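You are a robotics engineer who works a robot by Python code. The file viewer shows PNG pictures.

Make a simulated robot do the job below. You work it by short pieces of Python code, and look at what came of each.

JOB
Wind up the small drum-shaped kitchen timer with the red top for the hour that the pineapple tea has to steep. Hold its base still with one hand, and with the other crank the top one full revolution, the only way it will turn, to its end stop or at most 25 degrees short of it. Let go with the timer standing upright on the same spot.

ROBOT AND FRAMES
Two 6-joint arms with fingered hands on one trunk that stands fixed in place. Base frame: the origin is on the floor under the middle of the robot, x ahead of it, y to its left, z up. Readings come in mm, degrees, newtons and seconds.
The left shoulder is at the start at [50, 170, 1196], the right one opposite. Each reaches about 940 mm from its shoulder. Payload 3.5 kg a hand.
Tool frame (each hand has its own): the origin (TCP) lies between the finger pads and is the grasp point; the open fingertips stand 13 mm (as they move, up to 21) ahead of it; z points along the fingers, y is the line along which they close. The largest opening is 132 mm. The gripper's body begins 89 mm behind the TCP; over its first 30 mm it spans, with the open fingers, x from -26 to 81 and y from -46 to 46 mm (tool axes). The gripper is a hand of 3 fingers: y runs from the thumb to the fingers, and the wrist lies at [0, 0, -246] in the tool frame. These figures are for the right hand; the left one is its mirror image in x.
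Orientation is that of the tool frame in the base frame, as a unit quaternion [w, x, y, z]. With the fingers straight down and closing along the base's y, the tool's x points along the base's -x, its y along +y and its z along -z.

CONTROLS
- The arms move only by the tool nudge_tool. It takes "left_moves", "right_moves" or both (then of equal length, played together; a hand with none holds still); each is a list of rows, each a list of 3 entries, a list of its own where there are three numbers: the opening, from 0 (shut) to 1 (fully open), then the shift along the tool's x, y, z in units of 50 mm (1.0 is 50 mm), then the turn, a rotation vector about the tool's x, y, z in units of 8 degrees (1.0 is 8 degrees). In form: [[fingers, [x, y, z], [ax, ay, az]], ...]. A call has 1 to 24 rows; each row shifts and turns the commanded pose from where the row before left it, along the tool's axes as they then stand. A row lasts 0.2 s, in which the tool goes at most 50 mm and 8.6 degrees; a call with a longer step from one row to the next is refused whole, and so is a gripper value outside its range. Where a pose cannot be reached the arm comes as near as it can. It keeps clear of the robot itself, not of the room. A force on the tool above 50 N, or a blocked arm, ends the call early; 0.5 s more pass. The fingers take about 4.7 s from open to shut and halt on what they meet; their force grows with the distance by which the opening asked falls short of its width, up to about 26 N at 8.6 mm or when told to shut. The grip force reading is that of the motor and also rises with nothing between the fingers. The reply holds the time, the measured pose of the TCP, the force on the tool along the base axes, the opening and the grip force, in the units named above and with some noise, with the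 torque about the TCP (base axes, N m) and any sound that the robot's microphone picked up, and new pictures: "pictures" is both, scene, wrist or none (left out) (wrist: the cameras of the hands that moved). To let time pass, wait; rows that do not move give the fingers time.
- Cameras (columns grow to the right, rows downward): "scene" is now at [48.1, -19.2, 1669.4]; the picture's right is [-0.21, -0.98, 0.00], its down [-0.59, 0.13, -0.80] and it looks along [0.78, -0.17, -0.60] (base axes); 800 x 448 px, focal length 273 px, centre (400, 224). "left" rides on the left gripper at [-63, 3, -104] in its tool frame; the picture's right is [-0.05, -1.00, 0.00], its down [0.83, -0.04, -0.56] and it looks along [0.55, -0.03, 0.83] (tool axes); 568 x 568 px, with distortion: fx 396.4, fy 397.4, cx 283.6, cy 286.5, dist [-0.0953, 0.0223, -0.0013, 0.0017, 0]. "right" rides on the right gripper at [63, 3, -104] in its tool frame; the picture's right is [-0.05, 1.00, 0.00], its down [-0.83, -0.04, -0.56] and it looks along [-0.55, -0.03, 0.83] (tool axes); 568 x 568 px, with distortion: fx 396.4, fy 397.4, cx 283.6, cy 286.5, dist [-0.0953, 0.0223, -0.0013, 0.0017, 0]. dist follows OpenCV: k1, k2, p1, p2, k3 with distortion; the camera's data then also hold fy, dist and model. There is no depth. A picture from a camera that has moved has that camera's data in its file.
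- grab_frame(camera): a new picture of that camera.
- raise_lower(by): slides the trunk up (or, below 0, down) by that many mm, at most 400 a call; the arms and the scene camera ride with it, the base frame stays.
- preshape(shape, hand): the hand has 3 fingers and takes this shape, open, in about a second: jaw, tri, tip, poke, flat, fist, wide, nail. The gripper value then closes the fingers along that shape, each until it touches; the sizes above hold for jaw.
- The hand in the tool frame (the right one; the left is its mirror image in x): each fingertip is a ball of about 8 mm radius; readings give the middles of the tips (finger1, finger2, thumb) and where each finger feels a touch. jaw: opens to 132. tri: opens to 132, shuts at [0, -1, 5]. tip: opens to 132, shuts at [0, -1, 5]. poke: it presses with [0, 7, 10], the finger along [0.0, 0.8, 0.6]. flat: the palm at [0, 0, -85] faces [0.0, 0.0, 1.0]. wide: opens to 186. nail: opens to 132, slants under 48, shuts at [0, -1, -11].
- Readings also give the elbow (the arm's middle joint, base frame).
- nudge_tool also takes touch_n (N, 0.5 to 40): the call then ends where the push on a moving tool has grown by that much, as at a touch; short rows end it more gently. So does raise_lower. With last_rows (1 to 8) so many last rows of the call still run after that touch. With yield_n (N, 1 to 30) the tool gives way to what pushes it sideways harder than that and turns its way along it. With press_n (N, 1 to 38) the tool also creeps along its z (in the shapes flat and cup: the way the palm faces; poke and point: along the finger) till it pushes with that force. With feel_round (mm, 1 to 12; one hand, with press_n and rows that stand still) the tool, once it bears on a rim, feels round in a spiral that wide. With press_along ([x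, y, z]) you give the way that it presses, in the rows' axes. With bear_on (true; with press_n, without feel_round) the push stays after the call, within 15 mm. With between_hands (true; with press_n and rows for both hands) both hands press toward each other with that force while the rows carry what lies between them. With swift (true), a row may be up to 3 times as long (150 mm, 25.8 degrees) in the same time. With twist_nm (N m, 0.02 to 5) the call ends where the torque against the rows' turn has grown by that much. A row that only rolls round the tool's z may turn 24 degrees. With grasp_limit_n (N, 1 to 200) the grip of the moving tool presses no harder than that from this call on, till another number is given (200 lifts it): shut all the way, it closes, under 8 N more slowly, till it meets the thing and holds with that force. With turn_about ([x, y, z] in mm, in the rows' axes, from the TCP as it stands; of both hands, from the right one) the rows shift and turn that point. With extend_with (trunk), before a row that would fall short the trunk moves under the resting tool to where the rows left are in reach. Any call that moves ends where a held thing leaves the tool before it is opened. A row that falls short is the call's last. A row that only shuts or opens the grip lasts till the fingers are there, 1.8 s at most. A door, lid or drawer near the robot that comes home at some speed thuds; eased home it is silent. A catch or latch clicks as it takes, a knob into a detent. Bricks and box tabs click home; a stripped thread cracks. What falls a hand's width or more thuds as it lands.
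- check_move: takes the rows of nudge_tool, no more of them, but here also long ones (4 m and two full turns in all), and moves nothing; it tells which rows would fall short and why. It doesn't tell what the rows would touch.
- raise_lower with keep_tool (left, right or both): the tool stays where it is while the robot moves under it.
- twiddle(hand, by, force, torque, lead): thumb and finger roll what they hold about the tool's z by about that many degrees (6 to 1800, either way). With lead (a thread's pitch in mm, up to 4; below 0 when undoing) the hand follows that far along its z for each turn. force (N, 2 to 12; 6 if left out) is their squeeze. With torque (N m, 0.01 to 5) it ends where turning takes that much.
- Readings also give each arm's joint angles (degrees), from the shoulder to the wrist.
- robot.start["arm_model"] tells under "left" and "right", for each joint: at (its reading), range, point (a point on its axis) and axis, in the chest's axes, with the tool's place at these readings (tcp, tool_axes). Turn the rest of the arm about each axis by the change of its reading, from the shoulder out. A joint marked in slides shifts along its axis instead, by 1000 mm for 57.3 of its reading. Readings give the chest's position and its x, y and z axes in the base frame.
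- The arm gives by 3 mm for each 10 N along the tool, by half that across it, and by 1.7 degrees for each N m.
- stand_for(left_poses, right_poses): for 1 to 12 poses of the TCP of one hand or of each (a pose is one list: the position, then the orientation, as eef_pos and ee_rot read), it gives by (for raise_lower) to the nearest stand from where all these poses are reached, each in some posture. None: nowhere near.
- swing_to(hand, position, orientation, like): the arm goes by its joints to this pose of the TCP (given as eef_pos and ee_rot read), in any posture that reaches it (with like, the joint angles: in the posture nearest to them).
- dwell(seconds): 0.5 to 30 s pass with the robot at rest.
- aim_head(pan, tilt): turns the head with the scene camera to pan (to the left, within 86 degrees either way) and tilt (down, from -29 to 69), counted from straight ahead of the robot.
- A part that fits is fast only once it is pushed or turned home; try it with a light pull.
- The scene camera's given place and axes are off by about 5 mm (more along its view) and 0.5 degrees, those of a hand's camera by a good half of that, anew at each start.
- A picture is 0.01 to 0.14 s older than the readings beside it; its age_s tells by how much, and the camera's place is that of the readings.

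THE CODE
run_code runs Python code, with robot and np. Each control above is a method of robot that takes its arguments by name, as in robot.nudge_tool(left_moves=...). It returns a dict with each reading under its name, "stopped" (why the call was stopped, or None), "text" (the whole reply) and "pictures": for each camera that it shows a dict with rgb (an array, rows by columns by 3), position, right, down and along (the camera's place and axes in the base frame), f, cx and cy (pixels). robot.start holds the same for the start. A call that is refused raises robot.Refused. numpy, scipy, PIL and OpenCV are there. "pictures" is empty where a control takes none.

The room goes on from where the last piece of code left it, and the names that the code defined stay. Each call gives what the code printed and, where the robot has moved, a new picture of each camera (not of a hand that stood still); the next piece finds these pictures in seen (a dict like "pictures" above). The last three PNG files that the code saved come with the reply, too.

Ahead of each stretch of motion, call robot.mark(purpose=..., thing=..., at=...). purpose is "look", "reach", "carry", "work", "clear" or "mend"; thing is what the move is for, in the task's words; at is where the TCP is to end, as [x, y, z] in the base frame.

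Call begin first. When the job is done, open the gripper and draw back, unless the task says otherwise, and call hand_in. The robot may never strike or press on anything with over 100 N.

Request:
begin()

```text
The code runs in /workdir/runs/start0.
t: 0.0
left_eef_pos: [592.5, 215.8, 1165.7]
left_ee_rot: [0.0, 0.0, 1.0, 0.001]
left_contact_force: [0.7, -0.6, 0.1]
left_ft_torque: [-0.01, 0.0, -0.03]
left_opening: 132.0
left_gripper_force: 0.0
left_shape: jaw
left_fingertips: [[-11.9, 74.7, 5.1], [11.7, 73.8, 5.2], [-0.8, -74.8, 4.0]]
left_joint angles: [4.7, 111.6, 0.0, 9.5, 0.0, -111.6, 85.3]
left_elbow: [498.4, 206.3, 1375.4]
right_eef_pos: [546.6, -217.5, 1176.2]
right_ee_rot: [-0.001, 0.0, 1.0, 0.0]
right_contact_force: [0.6, 0.7, 0.0]
right_ft_torque: [0.0, -0.03, 0.0]
right_opening: 132.1
right_gripper_force: 0.1
right_shape: jaw
right_fingertips: [[11.5, 74.7, 5.2], [-12.1, 74.1, 4.7], [-0.1, -74.7, 4.0]]
right_joint angles: [5.4, 114.5, 0.0, 7.3, 0.0, -114.5, -95.4]
right_elbow: [458.9, -210.2, 1382.2]
trunk travel left (down, up): [-681.0, 29.0]
chest position: [0.1, 0.4, 1194.6]
chest axes: [[1.0, 0.0, -0.0002], [0.0, 1.0, 0.0], [0.0002, 0.0, 1.0]]
head pan, tilt: [-12.3, 36.8]
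at 0 s; pictures: scene, right, left
```

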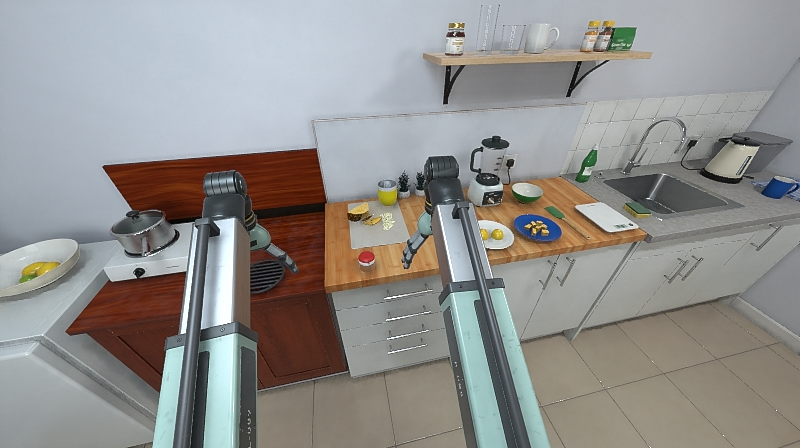

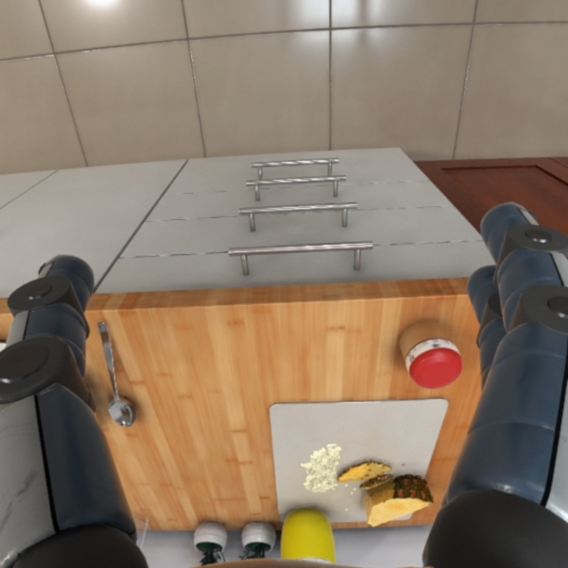

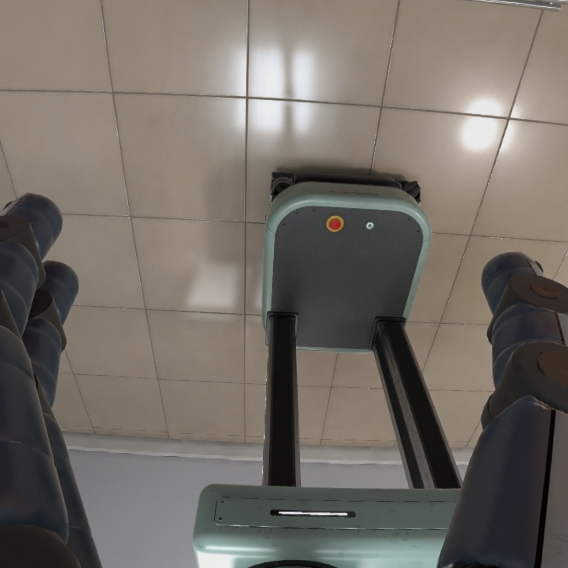

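```python
import json
from PIL import Image
S=robot.start
print(S.keys())
for k,v in S['pictures'].items():
    print(k,{a:b for a,b in v.items() if a!='rgb'})
print(json.dumps(S['arm_model'],default=str))
def crop(rgb,box,s,name):
    im=Image.fromarray(np.asarray(rgb).astype('uint8')).crop(box)
    im=im.resize((im.width*s,im.height*s),Image.BICUBIC); im.save(name)
crop(S['pictures']['scene']['rgb'],(336,230,396,290),14,'a.png')
crop(S['pictures']['right']['rgb'],(385,305,485,405),9,'b.png')
crop(S['pictures']['scene']['rgb'],(240,140,540,320),4,'c.png')
```

```text
dict_keys(['stopped', 'text', 't', 'left_eef_pos', 'left_ee_rot', 'left_contact_force', 'left_ft_torque', 'left_opening', 'left_gripper_force', 'left_shape', 'left_fingertips', 'left_joint angles', 'left_elbow', 'right_eef_pos', 'right_ee_rot', 'right_contact_force', 'right_ft_torque', 'right_opening', 'right_gripper_force', 'right_shape', 'right_fingertips', 'right_joint angles', 'right_elbow', 'trunk travel left (down, up)', 'chest position', 'chest axes', 'head pan, tilt', 'pictures', 'arm_model'])
scene {'position': array([  48.1,  -19.2, 1669.4]), 'right': array([-0.213 , -0.9771,  0.    ]), 'down': array([-0.5856,  0.1276, -0.8005]), 'along': array([ 0.7821, -0.1705, -0.5993]), 'f': 273.3, 'cx': 400.0, 'cy': 224.0, 'age_s': 0.025}
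right {'position': array([ 483.7, -213.5, 1278.8]), 'right': array([ 0.052 ,  0.9986, -0.0011]), 'down': array([ 0.83  , -0.0426,  0.5562]), 'along': array([ 0.5554, -0.0298, -0.831 ]), 'f': 396.4, 'cx': 283.6, 'cy': 286.5, 'fy': 397.4, 'dist': array([-0.0953,  0.0223, -0.0013,  0.0017,  0.    ]), 'model': 'radial', 'age_s': 0.047}
left {'position': array([ 656.4,  217.8, 1269.1]), 'right': array([ 5.310e-02, -9.986e-01, -9.000e-04]), 'down': array([-0.8304, -0.0447,  0.5554]), 'along': array([-0.5547, -0.0287, -0.8316]), 'f': 396.4, 'cx': 283.6, 'cy': 286.5, 'fy': 397.4, 'dist': array([-0.0953,  0.0223, -0.0013,  0.0017,  0.    ]), 'model': 'radial', 'age_s': 0.034}
{"left": {"at": [4.7, 111.62, 0.01, 9.52, -0.01, -111.61, 85.28], "range": [[-107.0, 107.0], [38.0, 138.0], [0.0, 0.0], [0.0, 16.0], [-164.0, 164.0], [-115.0, 115.0], [-172.0, 172.0]], "point": [[49.8, 170.0, -129.3], [49.8, 170.0, 0.7], [327.7, 192.9, 111.3], [500.2, 207.1, 179.9], [500.2, 207.1, 179.9], [592.9, 214.7, 216.7], [592.9, 214.7, 151.7]], "axis": [[-0.0002, 0.0, 1.0], [0.082, -0.9966, 0.0], [0.0, 0.0, 0.0], [0.9265, 0.0762, 0.3685], [-0.9265, -0.0762, -0.3685], [0.082, -0.9966, -0.0001], [-0.0003, -0.0001, 1.0]], "slides": [false, false, false, true, false, false, false], "tcp": [592.9, 214.7, -29.6], "tool_axes": [[-1.0, 0.0002, -0.0003], [0.0002, 1.0, 0.0001], [0.0003, 0.0001, -1.0]]}, "right": {"at": [5.43, 114.51, 0.0, 7.33, 0.0, -114.51, -95.43], "range": [[-107.0, 107.0], [38.0, 138.0], [0.0, 0.0], [0.0, 16.0], [-164.0, 164.0], [-115.0, 115.0], [-172.0, 172.0]], "point": [[49.8, -170.0, -129.3], [49.8, -170.0, 0.7], [321.5, -195.8, 125.2], [455.6, -208.6, 186.7], [455.6, -208.6, 186.7], [546.1, -217.2, 228.2], [546.1, -217.2, 163.2]], "axis": [[0.0002, 0.0, -1.0], [-0.0946, -0.9955, 0.0],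 [0.0, 0.0, 0.0], [0.9057, -0.0861, 0.415], [0.9057, -0.0861, 0.415], [-0.0946, -0.9955, 0.0001], [0.0002, -0.0001, -1.0]], "slides": [false, false, false, true, false, false, false], "tcp": [546.2, -217.2, -18.2], "tool_axes": [[-1.0, 0.0001, -0.0002], [0.0001, 1.0, -0.0001], [0.0002, -0.0001, -1.0]]}}
at 0 s; pictures: a.png, b.png, c.png
```

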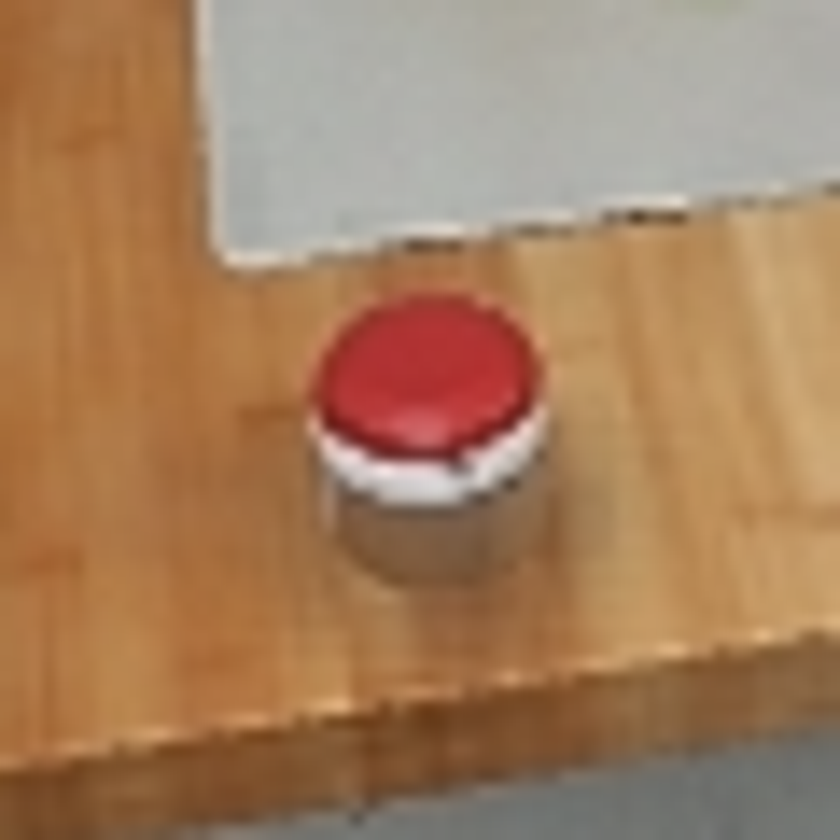

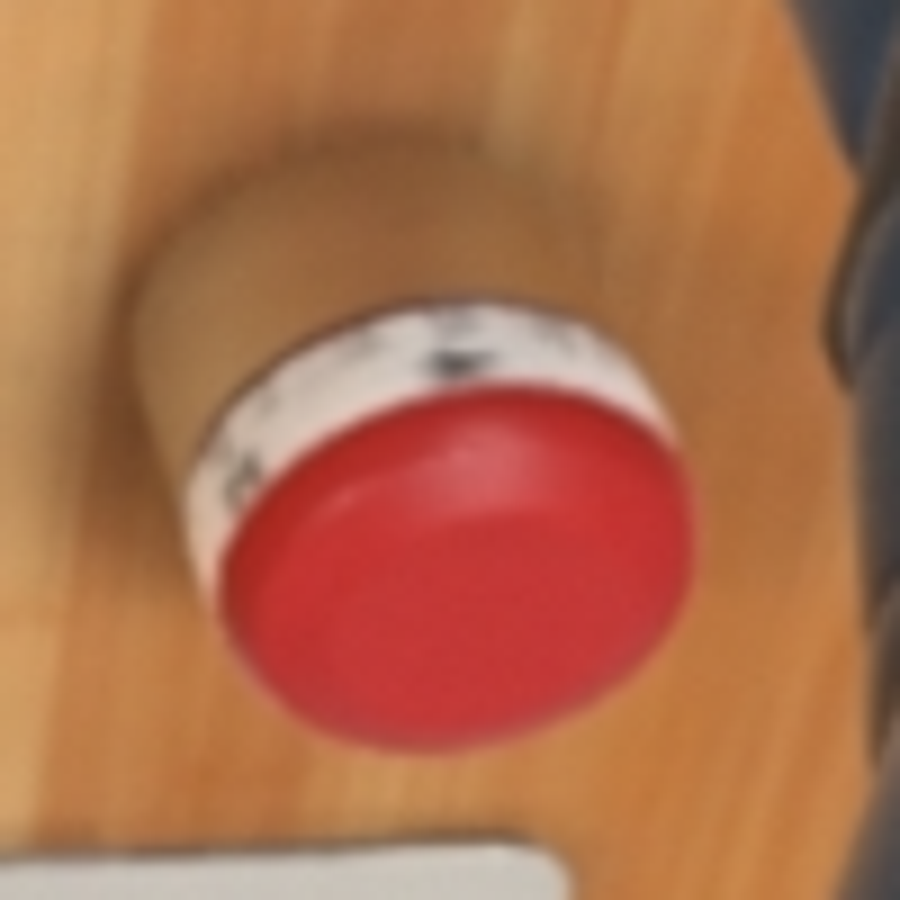

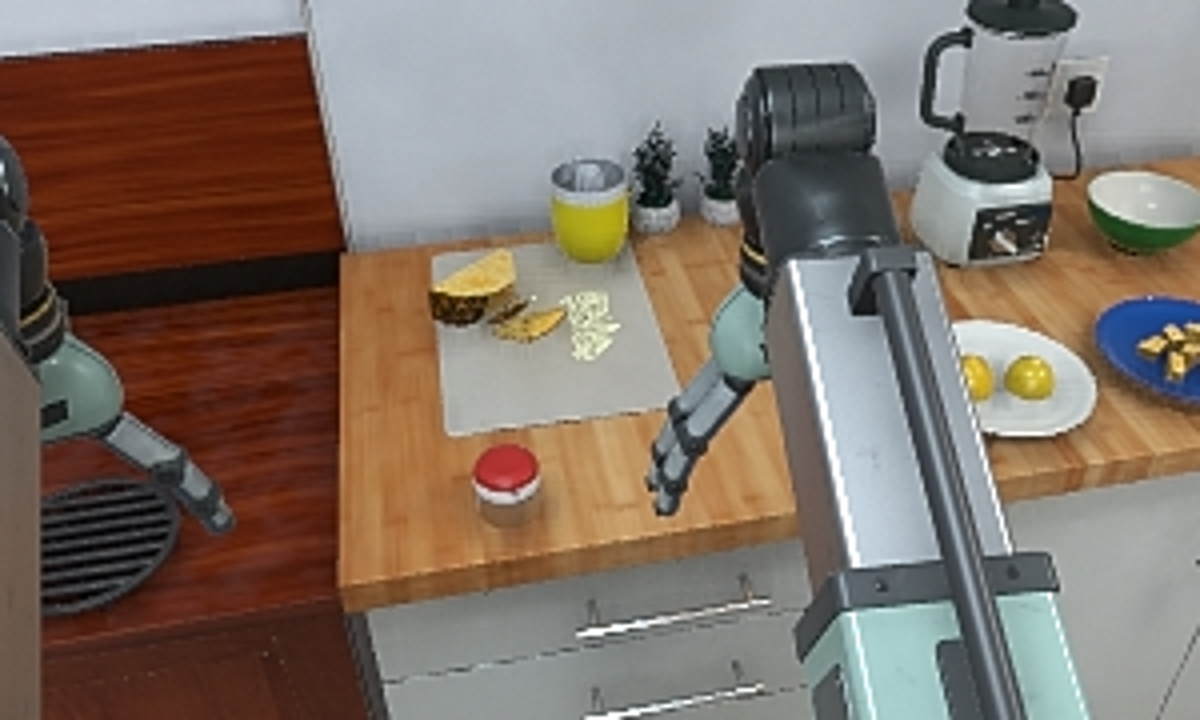

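```python
import cv2
from scipy.spatial.transform import Rotation as Rot
from scipy.optimize import least_squares
def ray(c,u,v):
    if 'dist' in c:
        K=np.array([[c['f'],0,c['cx']],[0,c['fy'],c['cy']],[0,0,1]])
        x,y=cv2.undistortPoints(np.array([[[u,v]]],float),K,np.array(c['dist']))[0,0]
    else:
        x,y=(u-c['cx'])/c['f'],(v-c['cy'])/c['f']
    d=x*np.array(c['right'])+y*np.array(c['down'])+np.array(c['along'])
    return np.array(c['position']),d/np.linalg.norm(d)
def proj(c,P):
    P=np.atleast_2d(P)-np.array(c['position'])
    Q=np.stack([P@c['right'],P@c['down'],P@c['along']],1)
    if 'dist' in c:
        K=np.array([[c['f'],0,c['cx']],[0,c['fy'],c['cy']],[0,0,1]])
        return cv2.projectPoints(Q.astype(float),np.zeros(3),np.zeros(3),K,np.array(c['dist']))[0][:,0]
    return np.stack([c['cx']+c['f']*Q[:,0]/Q[:,2],c['cy']+c['f']*Q[:,1]/Q[:,2]],1)
def tri(rs):
    A=np.zeros((3,3));b=np.zeros(3)
    for o,d in rs:
        M=np.eye(3)-np.outer(d,d);A+=M;b+=M@o
    p=np.linalg.solve(A,b)
    return p,[np.linalg.norm(np.cross(p-o,d)) for o,d in rs]
def onz(c,u,v,z):
    o,d=ray(c,u,v);return o+d*(z-o[2])/d[2]
sc=S['pictures']['scene'];rc=S['pictures']['right']
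print('top',tri([ray(sc,336+428/14-.5,230+372/14-.5),ray(rc,385+458/9-.5,305+580/9-.5)]))
print('board corner',tri([ray(sc,336+220/14-.5,230+268/14-.5),ray(rc,385+570/9-.5,305+845/9-.5)]))
print('cup',tri([ray(sc,240+590/4,140+262/4),ray(rc,307,507)]))
crop(rc['rgb'],(260,270,520,560),4,'b.png')
```

```text
top (array([821.45617522, -54.73568788, 951.22254985]), [np.float64(4.730625026597736), np.float64(4.730625026597737)])
board corner (array([932.56730125,  -2.0009679 , 902.83625406]), [np.float64(5.615117425377192), np.float64(5.61511742537732)])
cup (array([1189.77985491, -206.46875374,  924.97557098]), [np.float64(4.484484203731704), np.float64(4.484484203731668)])
at 0 s; pictures: b.png
```

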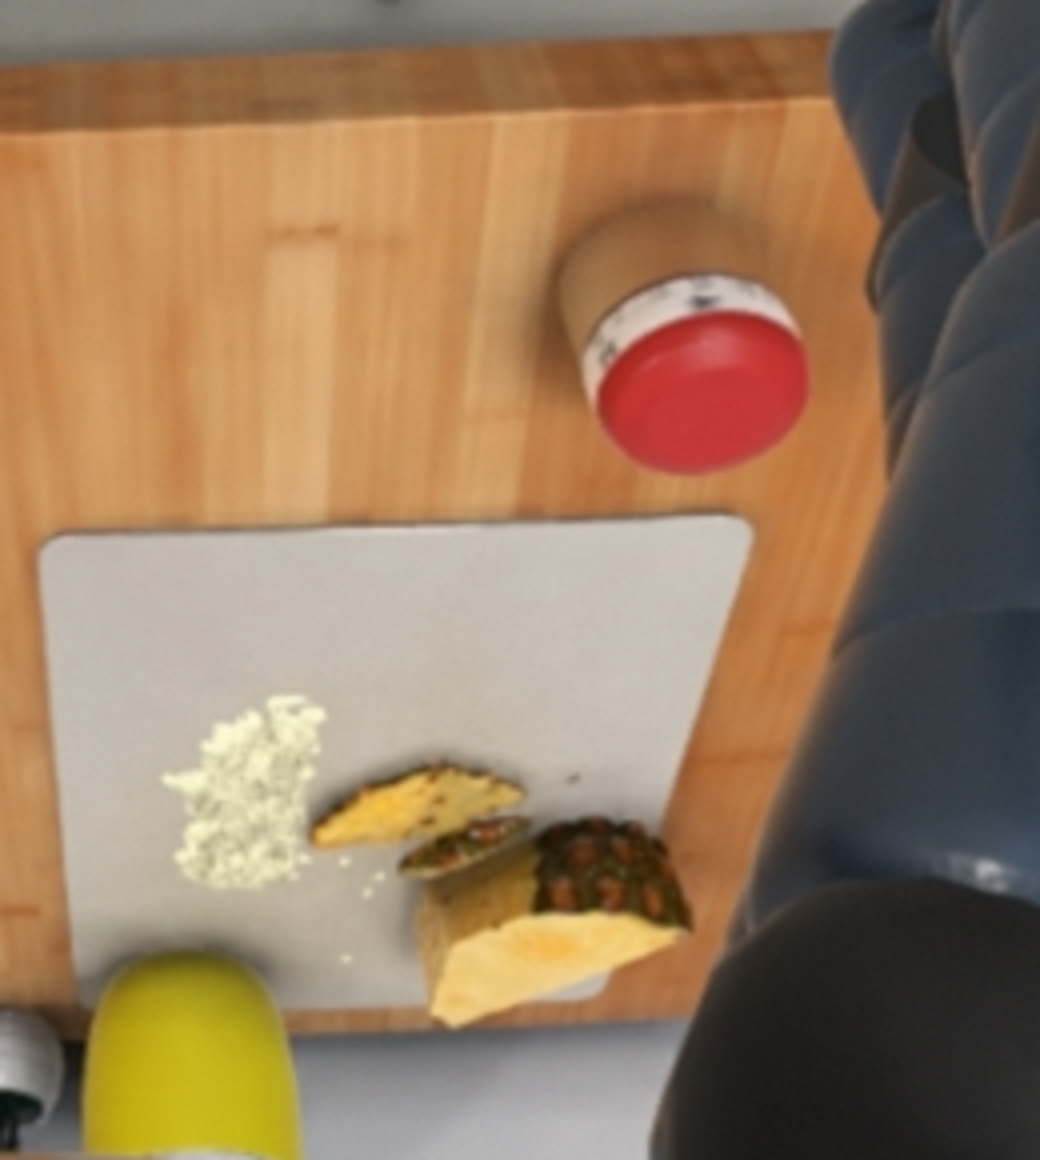

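```python
def avg(cam,n=6):
    L=[robot.grab_frame(camera=cam) for _ in range(n)]
    c=dict(L[-1]['pictures'][cam])
    c['rgb']=np.mean([l['pictures'][cam]['rgb'].astype(float) for l in L],0)
    for k in ['position','right','down','along']:
        c[k]=np.mean([l['pictures'][cam][k] for l in L],0)
    return c,L[-1]
sc0,l=avg('scene');rc0,l=avg('right')
print(l['text'])
def Rq(q): return Rot.from_quat([q[1],q[2],q[3],q[0]])
def overlay(c,box,s,name,pts=[],lines=[]):
    im=Image.fromarray(np.clip(c['rgb'],0,255).astype('uint8')).crop(box)
    a=np.array(im.resize((im.width*s,im.height*s),Image.BICUBIC))
    f=lambda P:((proj(c,np.array(P,float))+.5-np.array(box[:2]))*s)
    for P in pts:
        u=f(P)[0];cv2.circle(a,(int(u[0]),int(u[1])),3,(0,255,0),-1)
    for Ln in lines:
        cv2.polylines(a,[f(Ln).astype(np.int32)],False,(0,255,255),1)
    Image.fromarray(a).save(name)
tips=[]
for h in ['left','right']:
    for t in S[h+'_fingertips']:
        tips.append(np.array(S[h+'_eef_pos'])+Rq(S[h+'_ee_rot']).apply(t))
print(proj(sc0,np.array(tips)))
overlay(sc0,(270,220,440,300),8,'a.png',tips)
crop(rc0['rgb'],(385,305,485,405),10,'b.png')
crop(sc0['rgb'],(310,260,490,390),7,'c.png')
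```

```text
taken
[[232.50267142 272.09801171]
 [230.34743445 279.04318199]
 [294.06357445 265.84627895]
 [406.64726177 262.22716469]
 [404.7899789  255.83373279]
 [459.74101161 250.4934084 ]]
at 0 s; pictures: a.png, b.png, c.png
```

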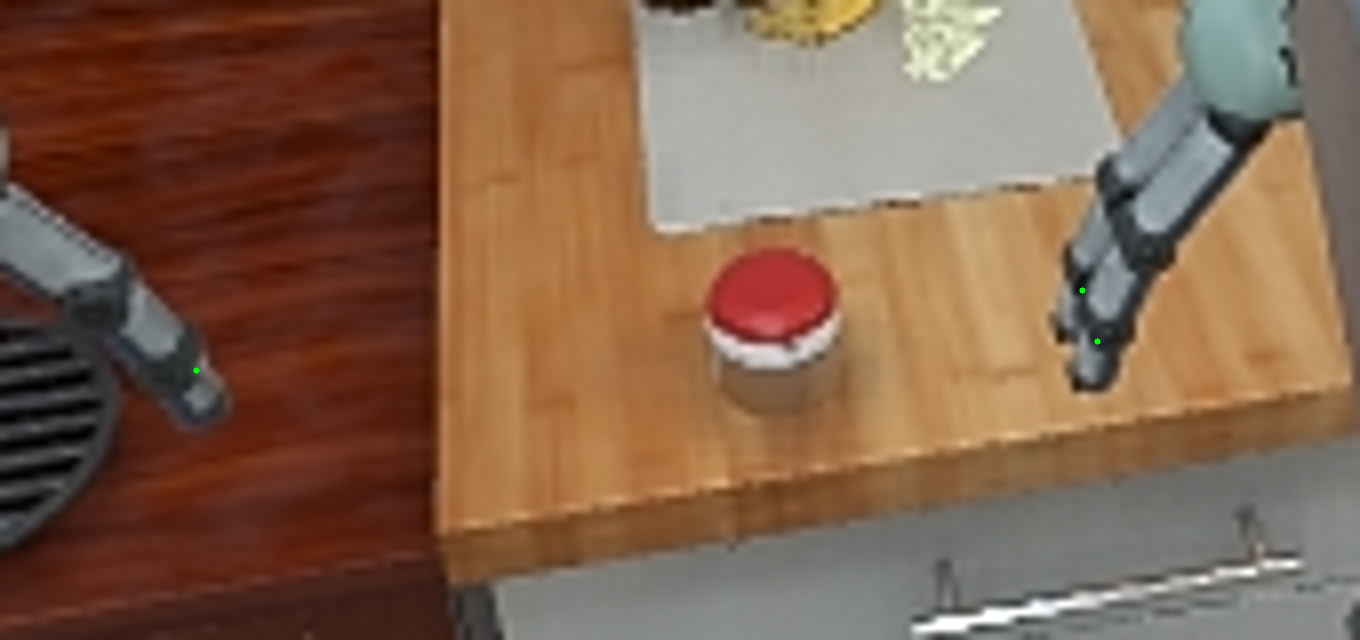

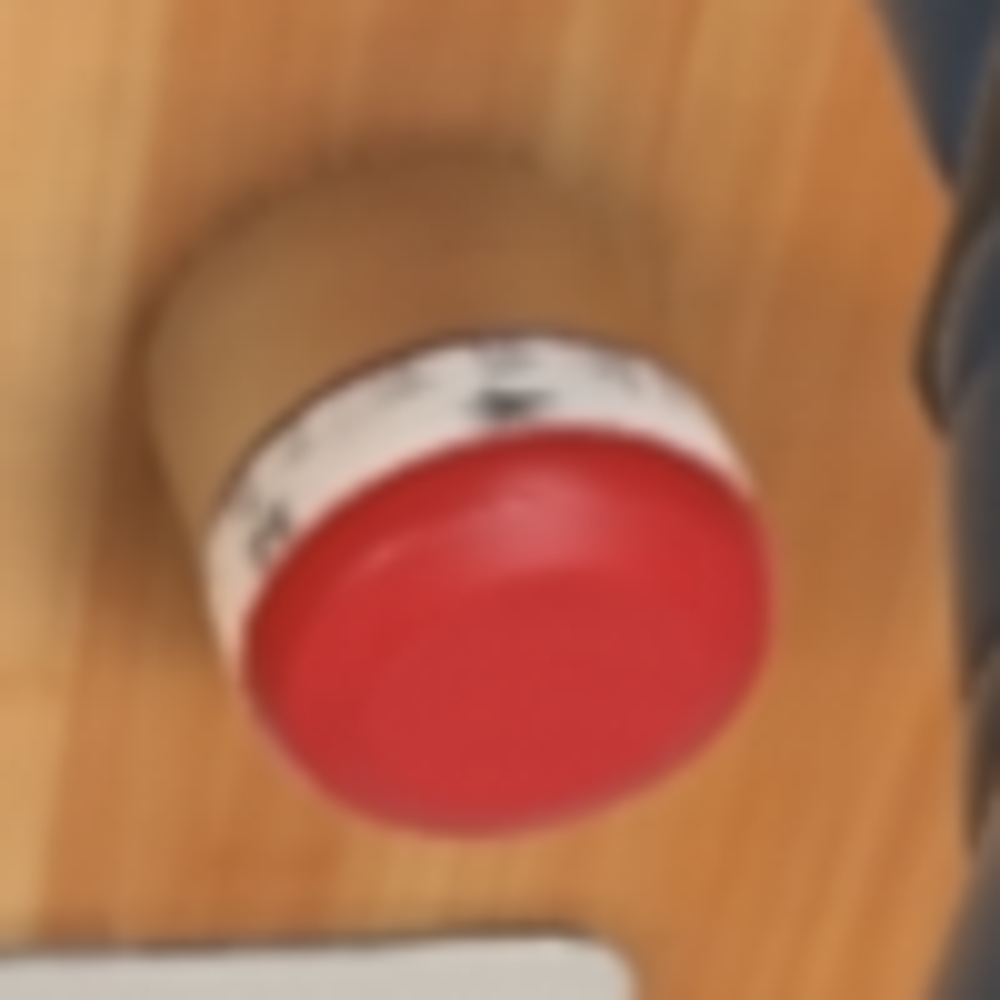

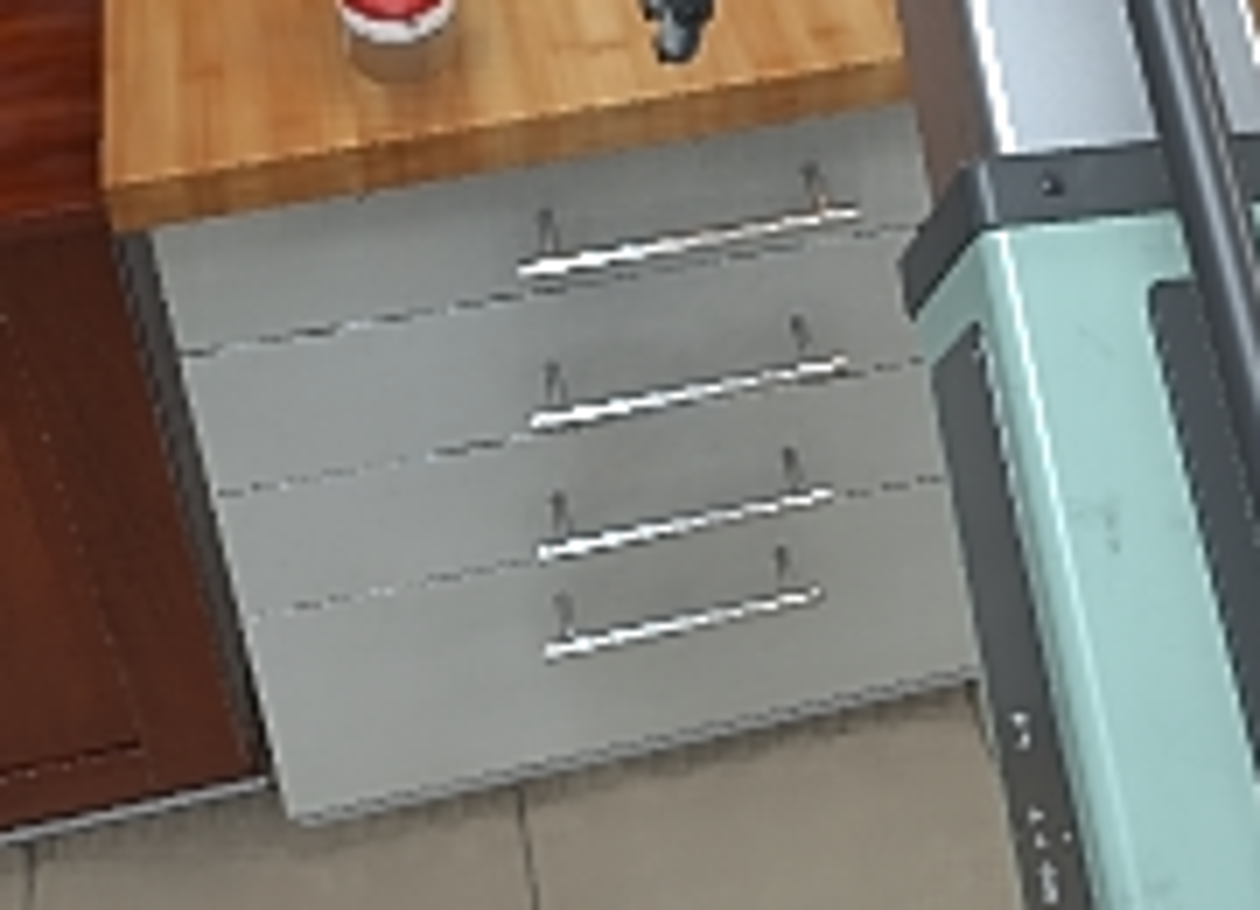

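```python
def px(box,s,u,v): return np.array([box[0]+u/s-.5,box[1]+v/s-.5])
def adj(c,p):
    c=dict(c);R=Rot.from_rotvec(np.radians(p[3:6]))
    c['position']=c['position']+p[:3]
    for k in ['right','down','along']: c[k]=R.apply(c[k])
    return c
known=[(tips[2],px((270,220),8,203,402)),(tips[3],px((270,220),8,1093,368)),(tips[4],px((270,220),8,1074,318))]
B=(310,260)
pairs=[(px(B,7,518,272),(373,245)),(px(B,7,858,212),(228.5,252)),(px(B,7,530,421),(357,205.5)),(px(B,7,846,362),(239,211)),
(px(B,7,538,553),(346,178)),(px(B,7,832,494),(246,183)),(px(B,7,544,654),(339,160.5)),(px(B,7,821,595),(251,165)),
(px((336,230),14,218,270),px((260,270),4,758,512)),(px((336,230),14,428,372),px((385,305),9,458,580)),
(px((240,140),4,567,309),px((260,270),4,312,838)),(px((240,140),4,432,252),px((260,270),4,603,1000))]
def res(p):
    a=adj(sc0,p[:6]);b=adj(rc0,p[6:12]);r=[p[:3]/4,p[3:6]/.4,p[6:9]/2,p[9:12]/.22]
    for P,u in known: r.append((proj(a,P)[0]-u)/.7)
    for i,(u,v) in enumerate(pairs):
        P=p[12+3*i:15+3*i];r.append((proj(a,P)[0]-u)/.5);r.append((proj(b,P)[0]-v)/.8)
    return np.concatenate(r)
p0=np.concatenate([np.zeros(12)]+[tri([ray(sc0,*u),ray(rc0,*v)])[0] for u,v in pairs])
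o=least_squares(res,p0);np.set_printoptions(precision=2,suppress=True)
print(o.cost,o.x[:12]);print(o.x[12:].reshape(-1,3))
scA=adj(sc0,o.x[:6]);rcA=adj(rc0,o.x[6:12]);scfix=o.x[:6]
```

```text
5.044287228907893 [ 0.96 -3.52  5.2   0.25 -0.33  0.    0.04 -1.05  0.55 -0.15 -0.08 -0.12]
[[ 755.51 -103.15  777.43]
 [ 762.77 -312.73  765.91]
 [ 754.34 -104.41  634.25]
 [ 756.34 -310.37  628.79]
 [ 755.82 -104.12  484.12]
 [ 758.15 -310.8   477.8 ]
 [ 757.9  -103.57  351.8 ]
 [ 759.71 -310.33  346.68]
 [ 942.45   -0.76  901.74]
 [ 829.45  -55.4   951.54]
 [1123.82 -159.49  916.72]
 [1304.16   -8.21  908.34]]
at 0 s; pictures: none, as the robot has not moved
```

```python
B=(385,305)
c2=[(250,640),(290,560),(360,495),(450,448),(560,428),(660,445),(740,495)]
c1=[(215,530),(270,440),(350,375),(430,345),(510,332),(600,342),(680,385)]
c0=[(150,350),(190,265),(270,195),(360,155),(440,145),(520,155)]
c3=[(740,710),(650,790),(560,826),(480,836),(400,826),(320,780)]
def circ(x,y,z,r,n=60):
    t=np.linspace(0,2*np.pi,n);return np.stack([x+r*np.cos(t),y+r*np.sin(t),z+0*t],1)
for z0 in [885,897,905]:
    def f(p):
        x,y,r,z1,z2,z3,r3=p;out=[]
        for pts,z,rr,w in [(c0,z0,r,.5),(c1,z1,r,1),(c2,z2,r,1),(c3,z3,r3,1)]:
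            for u in pts:
                P=onz(rcA,*px(B,10,*u),z);out.append(w*(np.hypot(P[0]-x,P[1]-y)-rr))
        return out
    q=least_squares(f,[825,-55,30,925,940,950,27]);print(z0,q.x,q.cost)
    if z0==897: qq=q.x
x,y,r,z1,z2,z3,r3=qq
L=[circ(x,y,897,r),circ(x,y,z1,r),circ(x,y,z2,r),circ(x,y,z3,r3)]
overlay(rcA,(385,305,485,405),9,'b.png',lines=L)
overlay(scA,(336,230,396,290),14,'a.png',lines=L)
print('counter corner',onz(scA,*px((270,220),8,440,530),897),onz(scA,*px((270,220),8,1340,385),897))
print(onz(rcA,*px((260,270),4,0,137),897),onz(rcA,*px((260,270),4,830,97),897))
crop(sc0['rgb'],(50,130,370,400),4,'c.png')
```

```text
885 [839.58 -49.66  31.56 920.85 938.26 947.18  28.45] 0.542517078480285
897 [828.75 -54.68  30.6  931.76 948.64 957.29  27.59] 0.5100021478202195
905 [821.54 -58.03  29.96 939.03 955.56 964.02  27.01] 0.48888369774590834
counter corner [764.06 109.35 897.  ] [ 761.7  -322.36  897.  ]
[ 763.4  -259.96  897.  ] [761.98 -11.37 897.  ]
at 0 s; pictures: b.png, a.png, c.png
```

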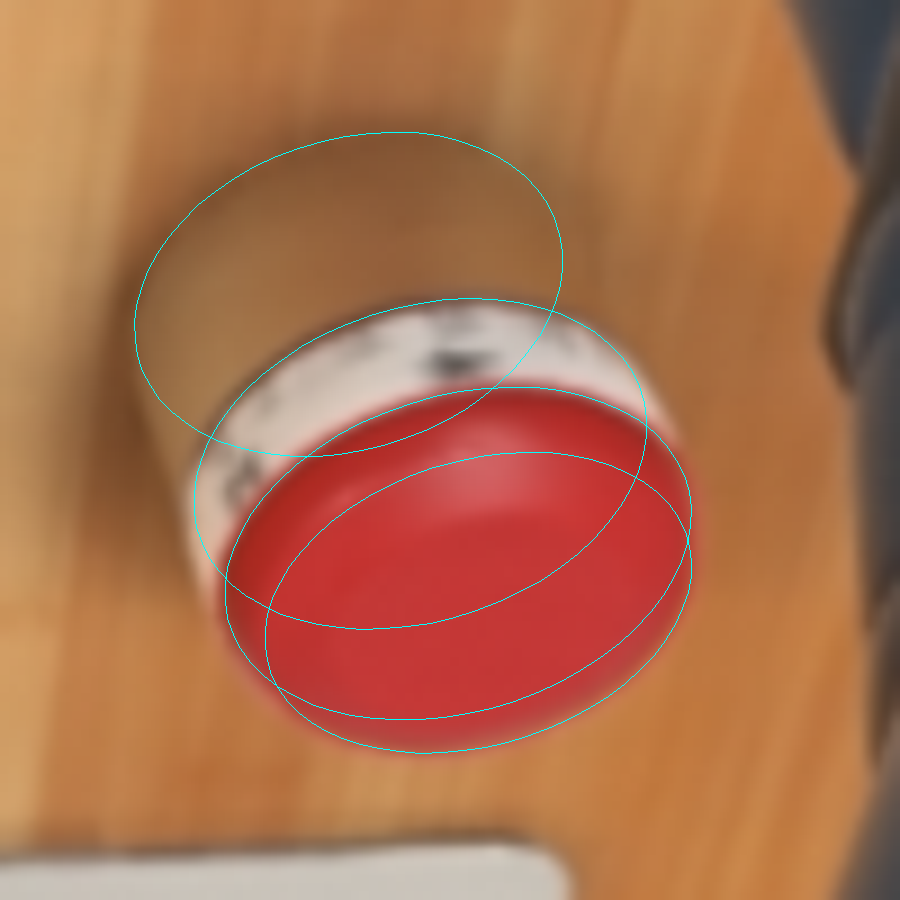

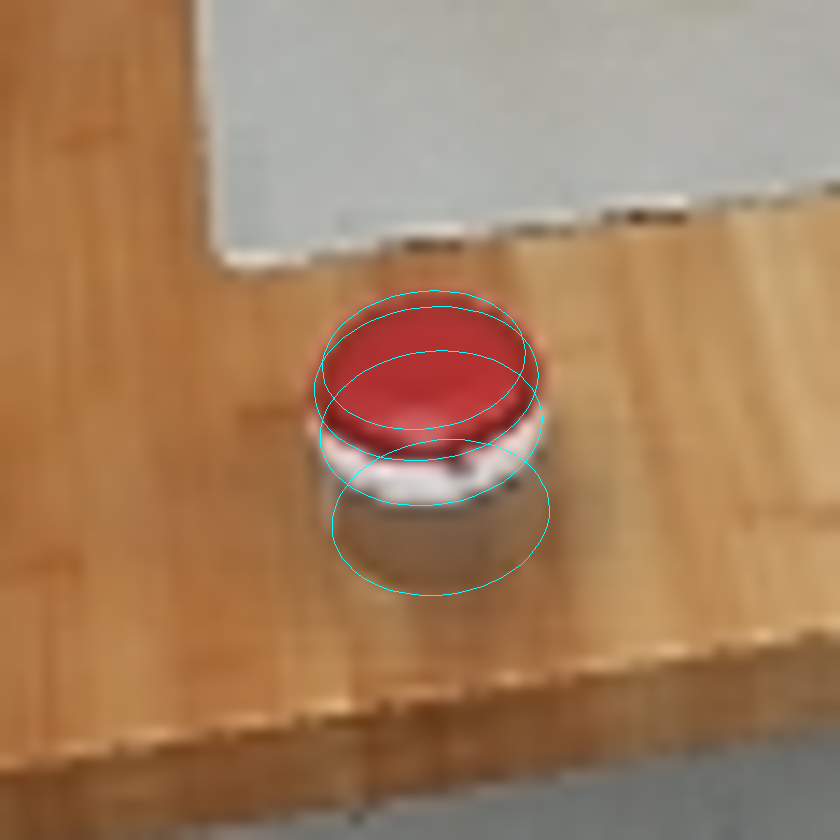

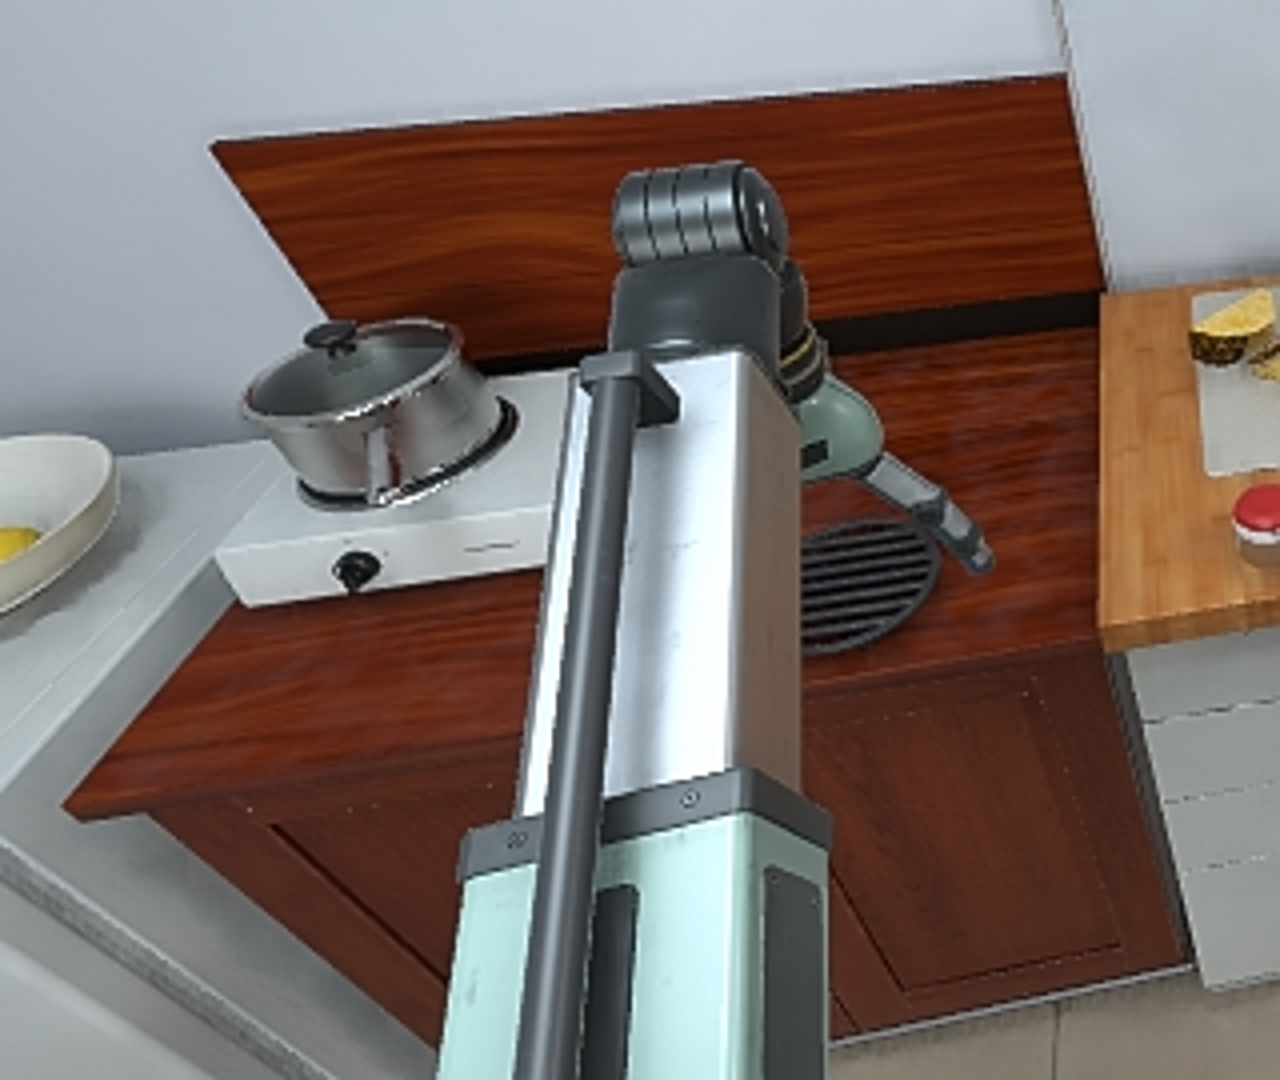

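```python
C=np.array([829.,-55.])
def frame(a,el):
    # a: azimuth of the wrist seen from the timer (0 = toward the robot, + = robot's left); tool x points down/near
    a=np.radians(a);el=np.radians(el)
    out=np.array([-np.cos(a),np.sin(a),0]);up=np.array([0,0,1.])
    z=-(out*np.cos(el)+up*np.sin(el));x=out*np.sin(el)-up*np.cos(el)
    return Rot.from_matrix(np.stack([x,np.cross(z,x),z],1))
def grip(a,el,zc,back=0,tipz=13,short=0):
    R=frame(a,el);ar=np.radians(a)
    return np.array([C[0]-short*np.cos(ar),C[1]+short*np.sin(ar),zc])-R.apply([0,0,tipz+back]),R
SH={'left':np.array([50,170.4,1195.3]),'right':np.array([50,-169.6,1195.3])}
def wr(h,P): return np.linalg.norm(P[0]+P[1].apply([0,0,-246])-SH[h])
def quat(R): q=R.as_quat();return [q[3],q[0],q[1],q[2]]
print('vertical:',robot.stand_for(right_poses=[[829,-55,957,0,0,1,0]])['text'])
for a in [-55,-60,-62,-65]: print('R',a,round(wr('right',grip(a,35,916,short=2))))
for el in [48,50,53]:
    print('L',el,[(a,round(wr('left',grip(a,el,944)))) for a in [-25,-20,-15,50,55,58]])
def spheres(h,P,op):
    s=1 if h=='right' else -1;y=op/2+8.5;tz=-59+np.sqrt(72**2-(y-41)**2);L=[]
    for x,sg in [(12,1),(-12,1),(0,-1)]:
        for t in np.linspace(0,1,12): L.append([x,sg*(38+(y+2-38)*t),-89+(tz-30+89)*t,12])
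        for t in np.linspace(0,1,7): L.append([x,sg*(y+2-2*t),tz-30+30*t,10-2*t])
    for yy in np.linspace(-36,36,7):
        for xx in [-17,0,17]:
            for zz in [-98,-113,-128]: L.append([xx,yy,zz,12])
    for yy in [-12,12]:
        for xx in [45,66]: L.append([s*xx,yy,-106,17])
    for zz in np.linspace(-150,-246,6): L.append([0,0,zz,42])
    L=np.array(L,float);L[:,:3]=P[0]+P[1].apply(L[:,:3]);return L
def gap(PL,ol,PR,orr):
    A=spheres('left',PL,ol);B=spheres('right',PR,orr)
    D=np.linalg.norm(A[:,None,:3]-B[None,:,:3],axis=2)-A[:,None,3]-B[None,:,3]
    i,j=np.unravel_index(D.argmin(),D.shape);return round(D.min(),1),int(i),int(j)
for eh in [30,35]:
  for el in [50,53]:
    print(eh,el,[(a,gap(grip(a,el,944),78,grip(-62,eh,916,short=2),62)) for a in [-25,-20,-15,-10,0,30,55]])
```

```text
vertical: by: None
R -55 672
R -60 688
R -62 695
R -65 705
L 48 [(-25, 692), (-20, 681), (-15, 671), (50, 677), (55, 687), (58, 694)]
L 50 [(-25, 696), (-20, 686), (-15, 676), (50, 681), (55, 691), (58, 698)]
L 53 [(-25, 703), (-20, 693), (-15, 684), (50, 688), (55, 698), (58, 704)]
30 50 [(-25, (np.float64(-8.4), 56, 48)), (-20, (np.float64(-8.5), 56, 47)), (-15, (np.float64(-8.2), 56, 47)), (-10, (np.float64(-6.4), 56, 47)), (0, (np.float64(-1.0), 56, 46)), (30, (np.float64(-4.0), 48, 24)), (55, (np.float64(-10.5), 52, 27))]
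30 53 [(-25, (np.float64(-8.4), 56, 48)), (-20, (np.float64(-8.5), 56, 47)), (-15, (np.float64(-8.2), 56, 47)), (-10, (np.float64(-6.4), 56, 47)), (0, (np.float64(-1.1), 56, 46)), (30, (np.float64(-2.3), 48, 24)), (55, (np.float64(-10.0), 52, 26))]
35 50 [(-25, (np.float64(-11.4), 56, 48)), (-20, (np.float64(-11.4), 56, 47)), (-15, (np.float64(-10.4), 56, 47)), (-10, (np.float64(-7.7), 56, 47)), (0, (np.float64(-1.6), 56, 46)), (30, (np.float64(-7.7), 48, 24)), (55, (np.float64(-13.8), 52, 26))]
35 53 [(-25, (np.float64(-11.4), 56, 48)), (-20, (np.float64(-11.4), 56, 47)), (-15, (np.float64(-10.4), 56, 47)), (-10, (np.float64(-7.7), 56, 47)), (0, (np.float64(-1.6), 56, 46)), (30, (np.float64(-5.9), 48, 24)), (55, (np.float64(-13.2), 52, 26))]
at 0 s; pictures: scene
```

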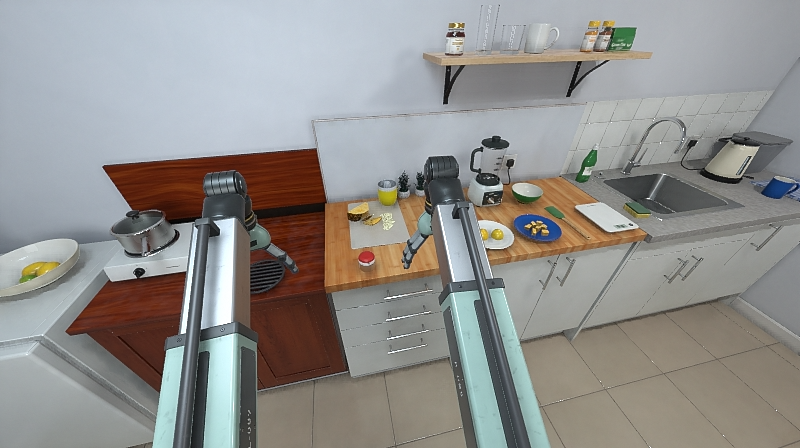

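```python
RR=Rq(S['right_ee_rot']);PR=np.array(S['right_eef_pos'])
ct=dict(rc0);ct['position']=np.array([63,3,-104.])
for k in ['right','down','along']: ct[k]=RR.inv().apply(rc0[k])
def onx(u,v,x):
    o,d=ray(ct,u,v);return o+d*(x-o[0])/d[0]
print('thumb joints',onx(40,293,9),onx(25,366,10),'disc edges',onx(8,300,9),onx(72,285,9),onx(68,352,10))
print('finger joints',onx(540,238,21),onx(562,305,22),'edges',onx(509,231,21),onx(520,295,22))
overlay(ct,(0,180,200,568),3,'a.png',[[0,-74.7,4]])
overlay(ct,(388,180,568,568),3,'b.png',[[12,74.5,5],[-12,74.5,5]])
crop(sc0['rgb'],(236,200,306,280),12,'c.png')
```

```text
thumb joints [  9.   -64.08 -21.8 ] [ 10.   -52.03 -49.78] disc edges [  9.   -71.82 -24.47] [  9.   -56.49 -18.59] [ 10.   -44.44 -45.88]
finger joints [ 21.    58.62 -26.37] [ 22.    48.1  -52.23] edges [ 21.    53.24 -22.4 ] [ 22.    42.33 -48.82]
at 0 s; pictures: a.png, b.png, c.png
```

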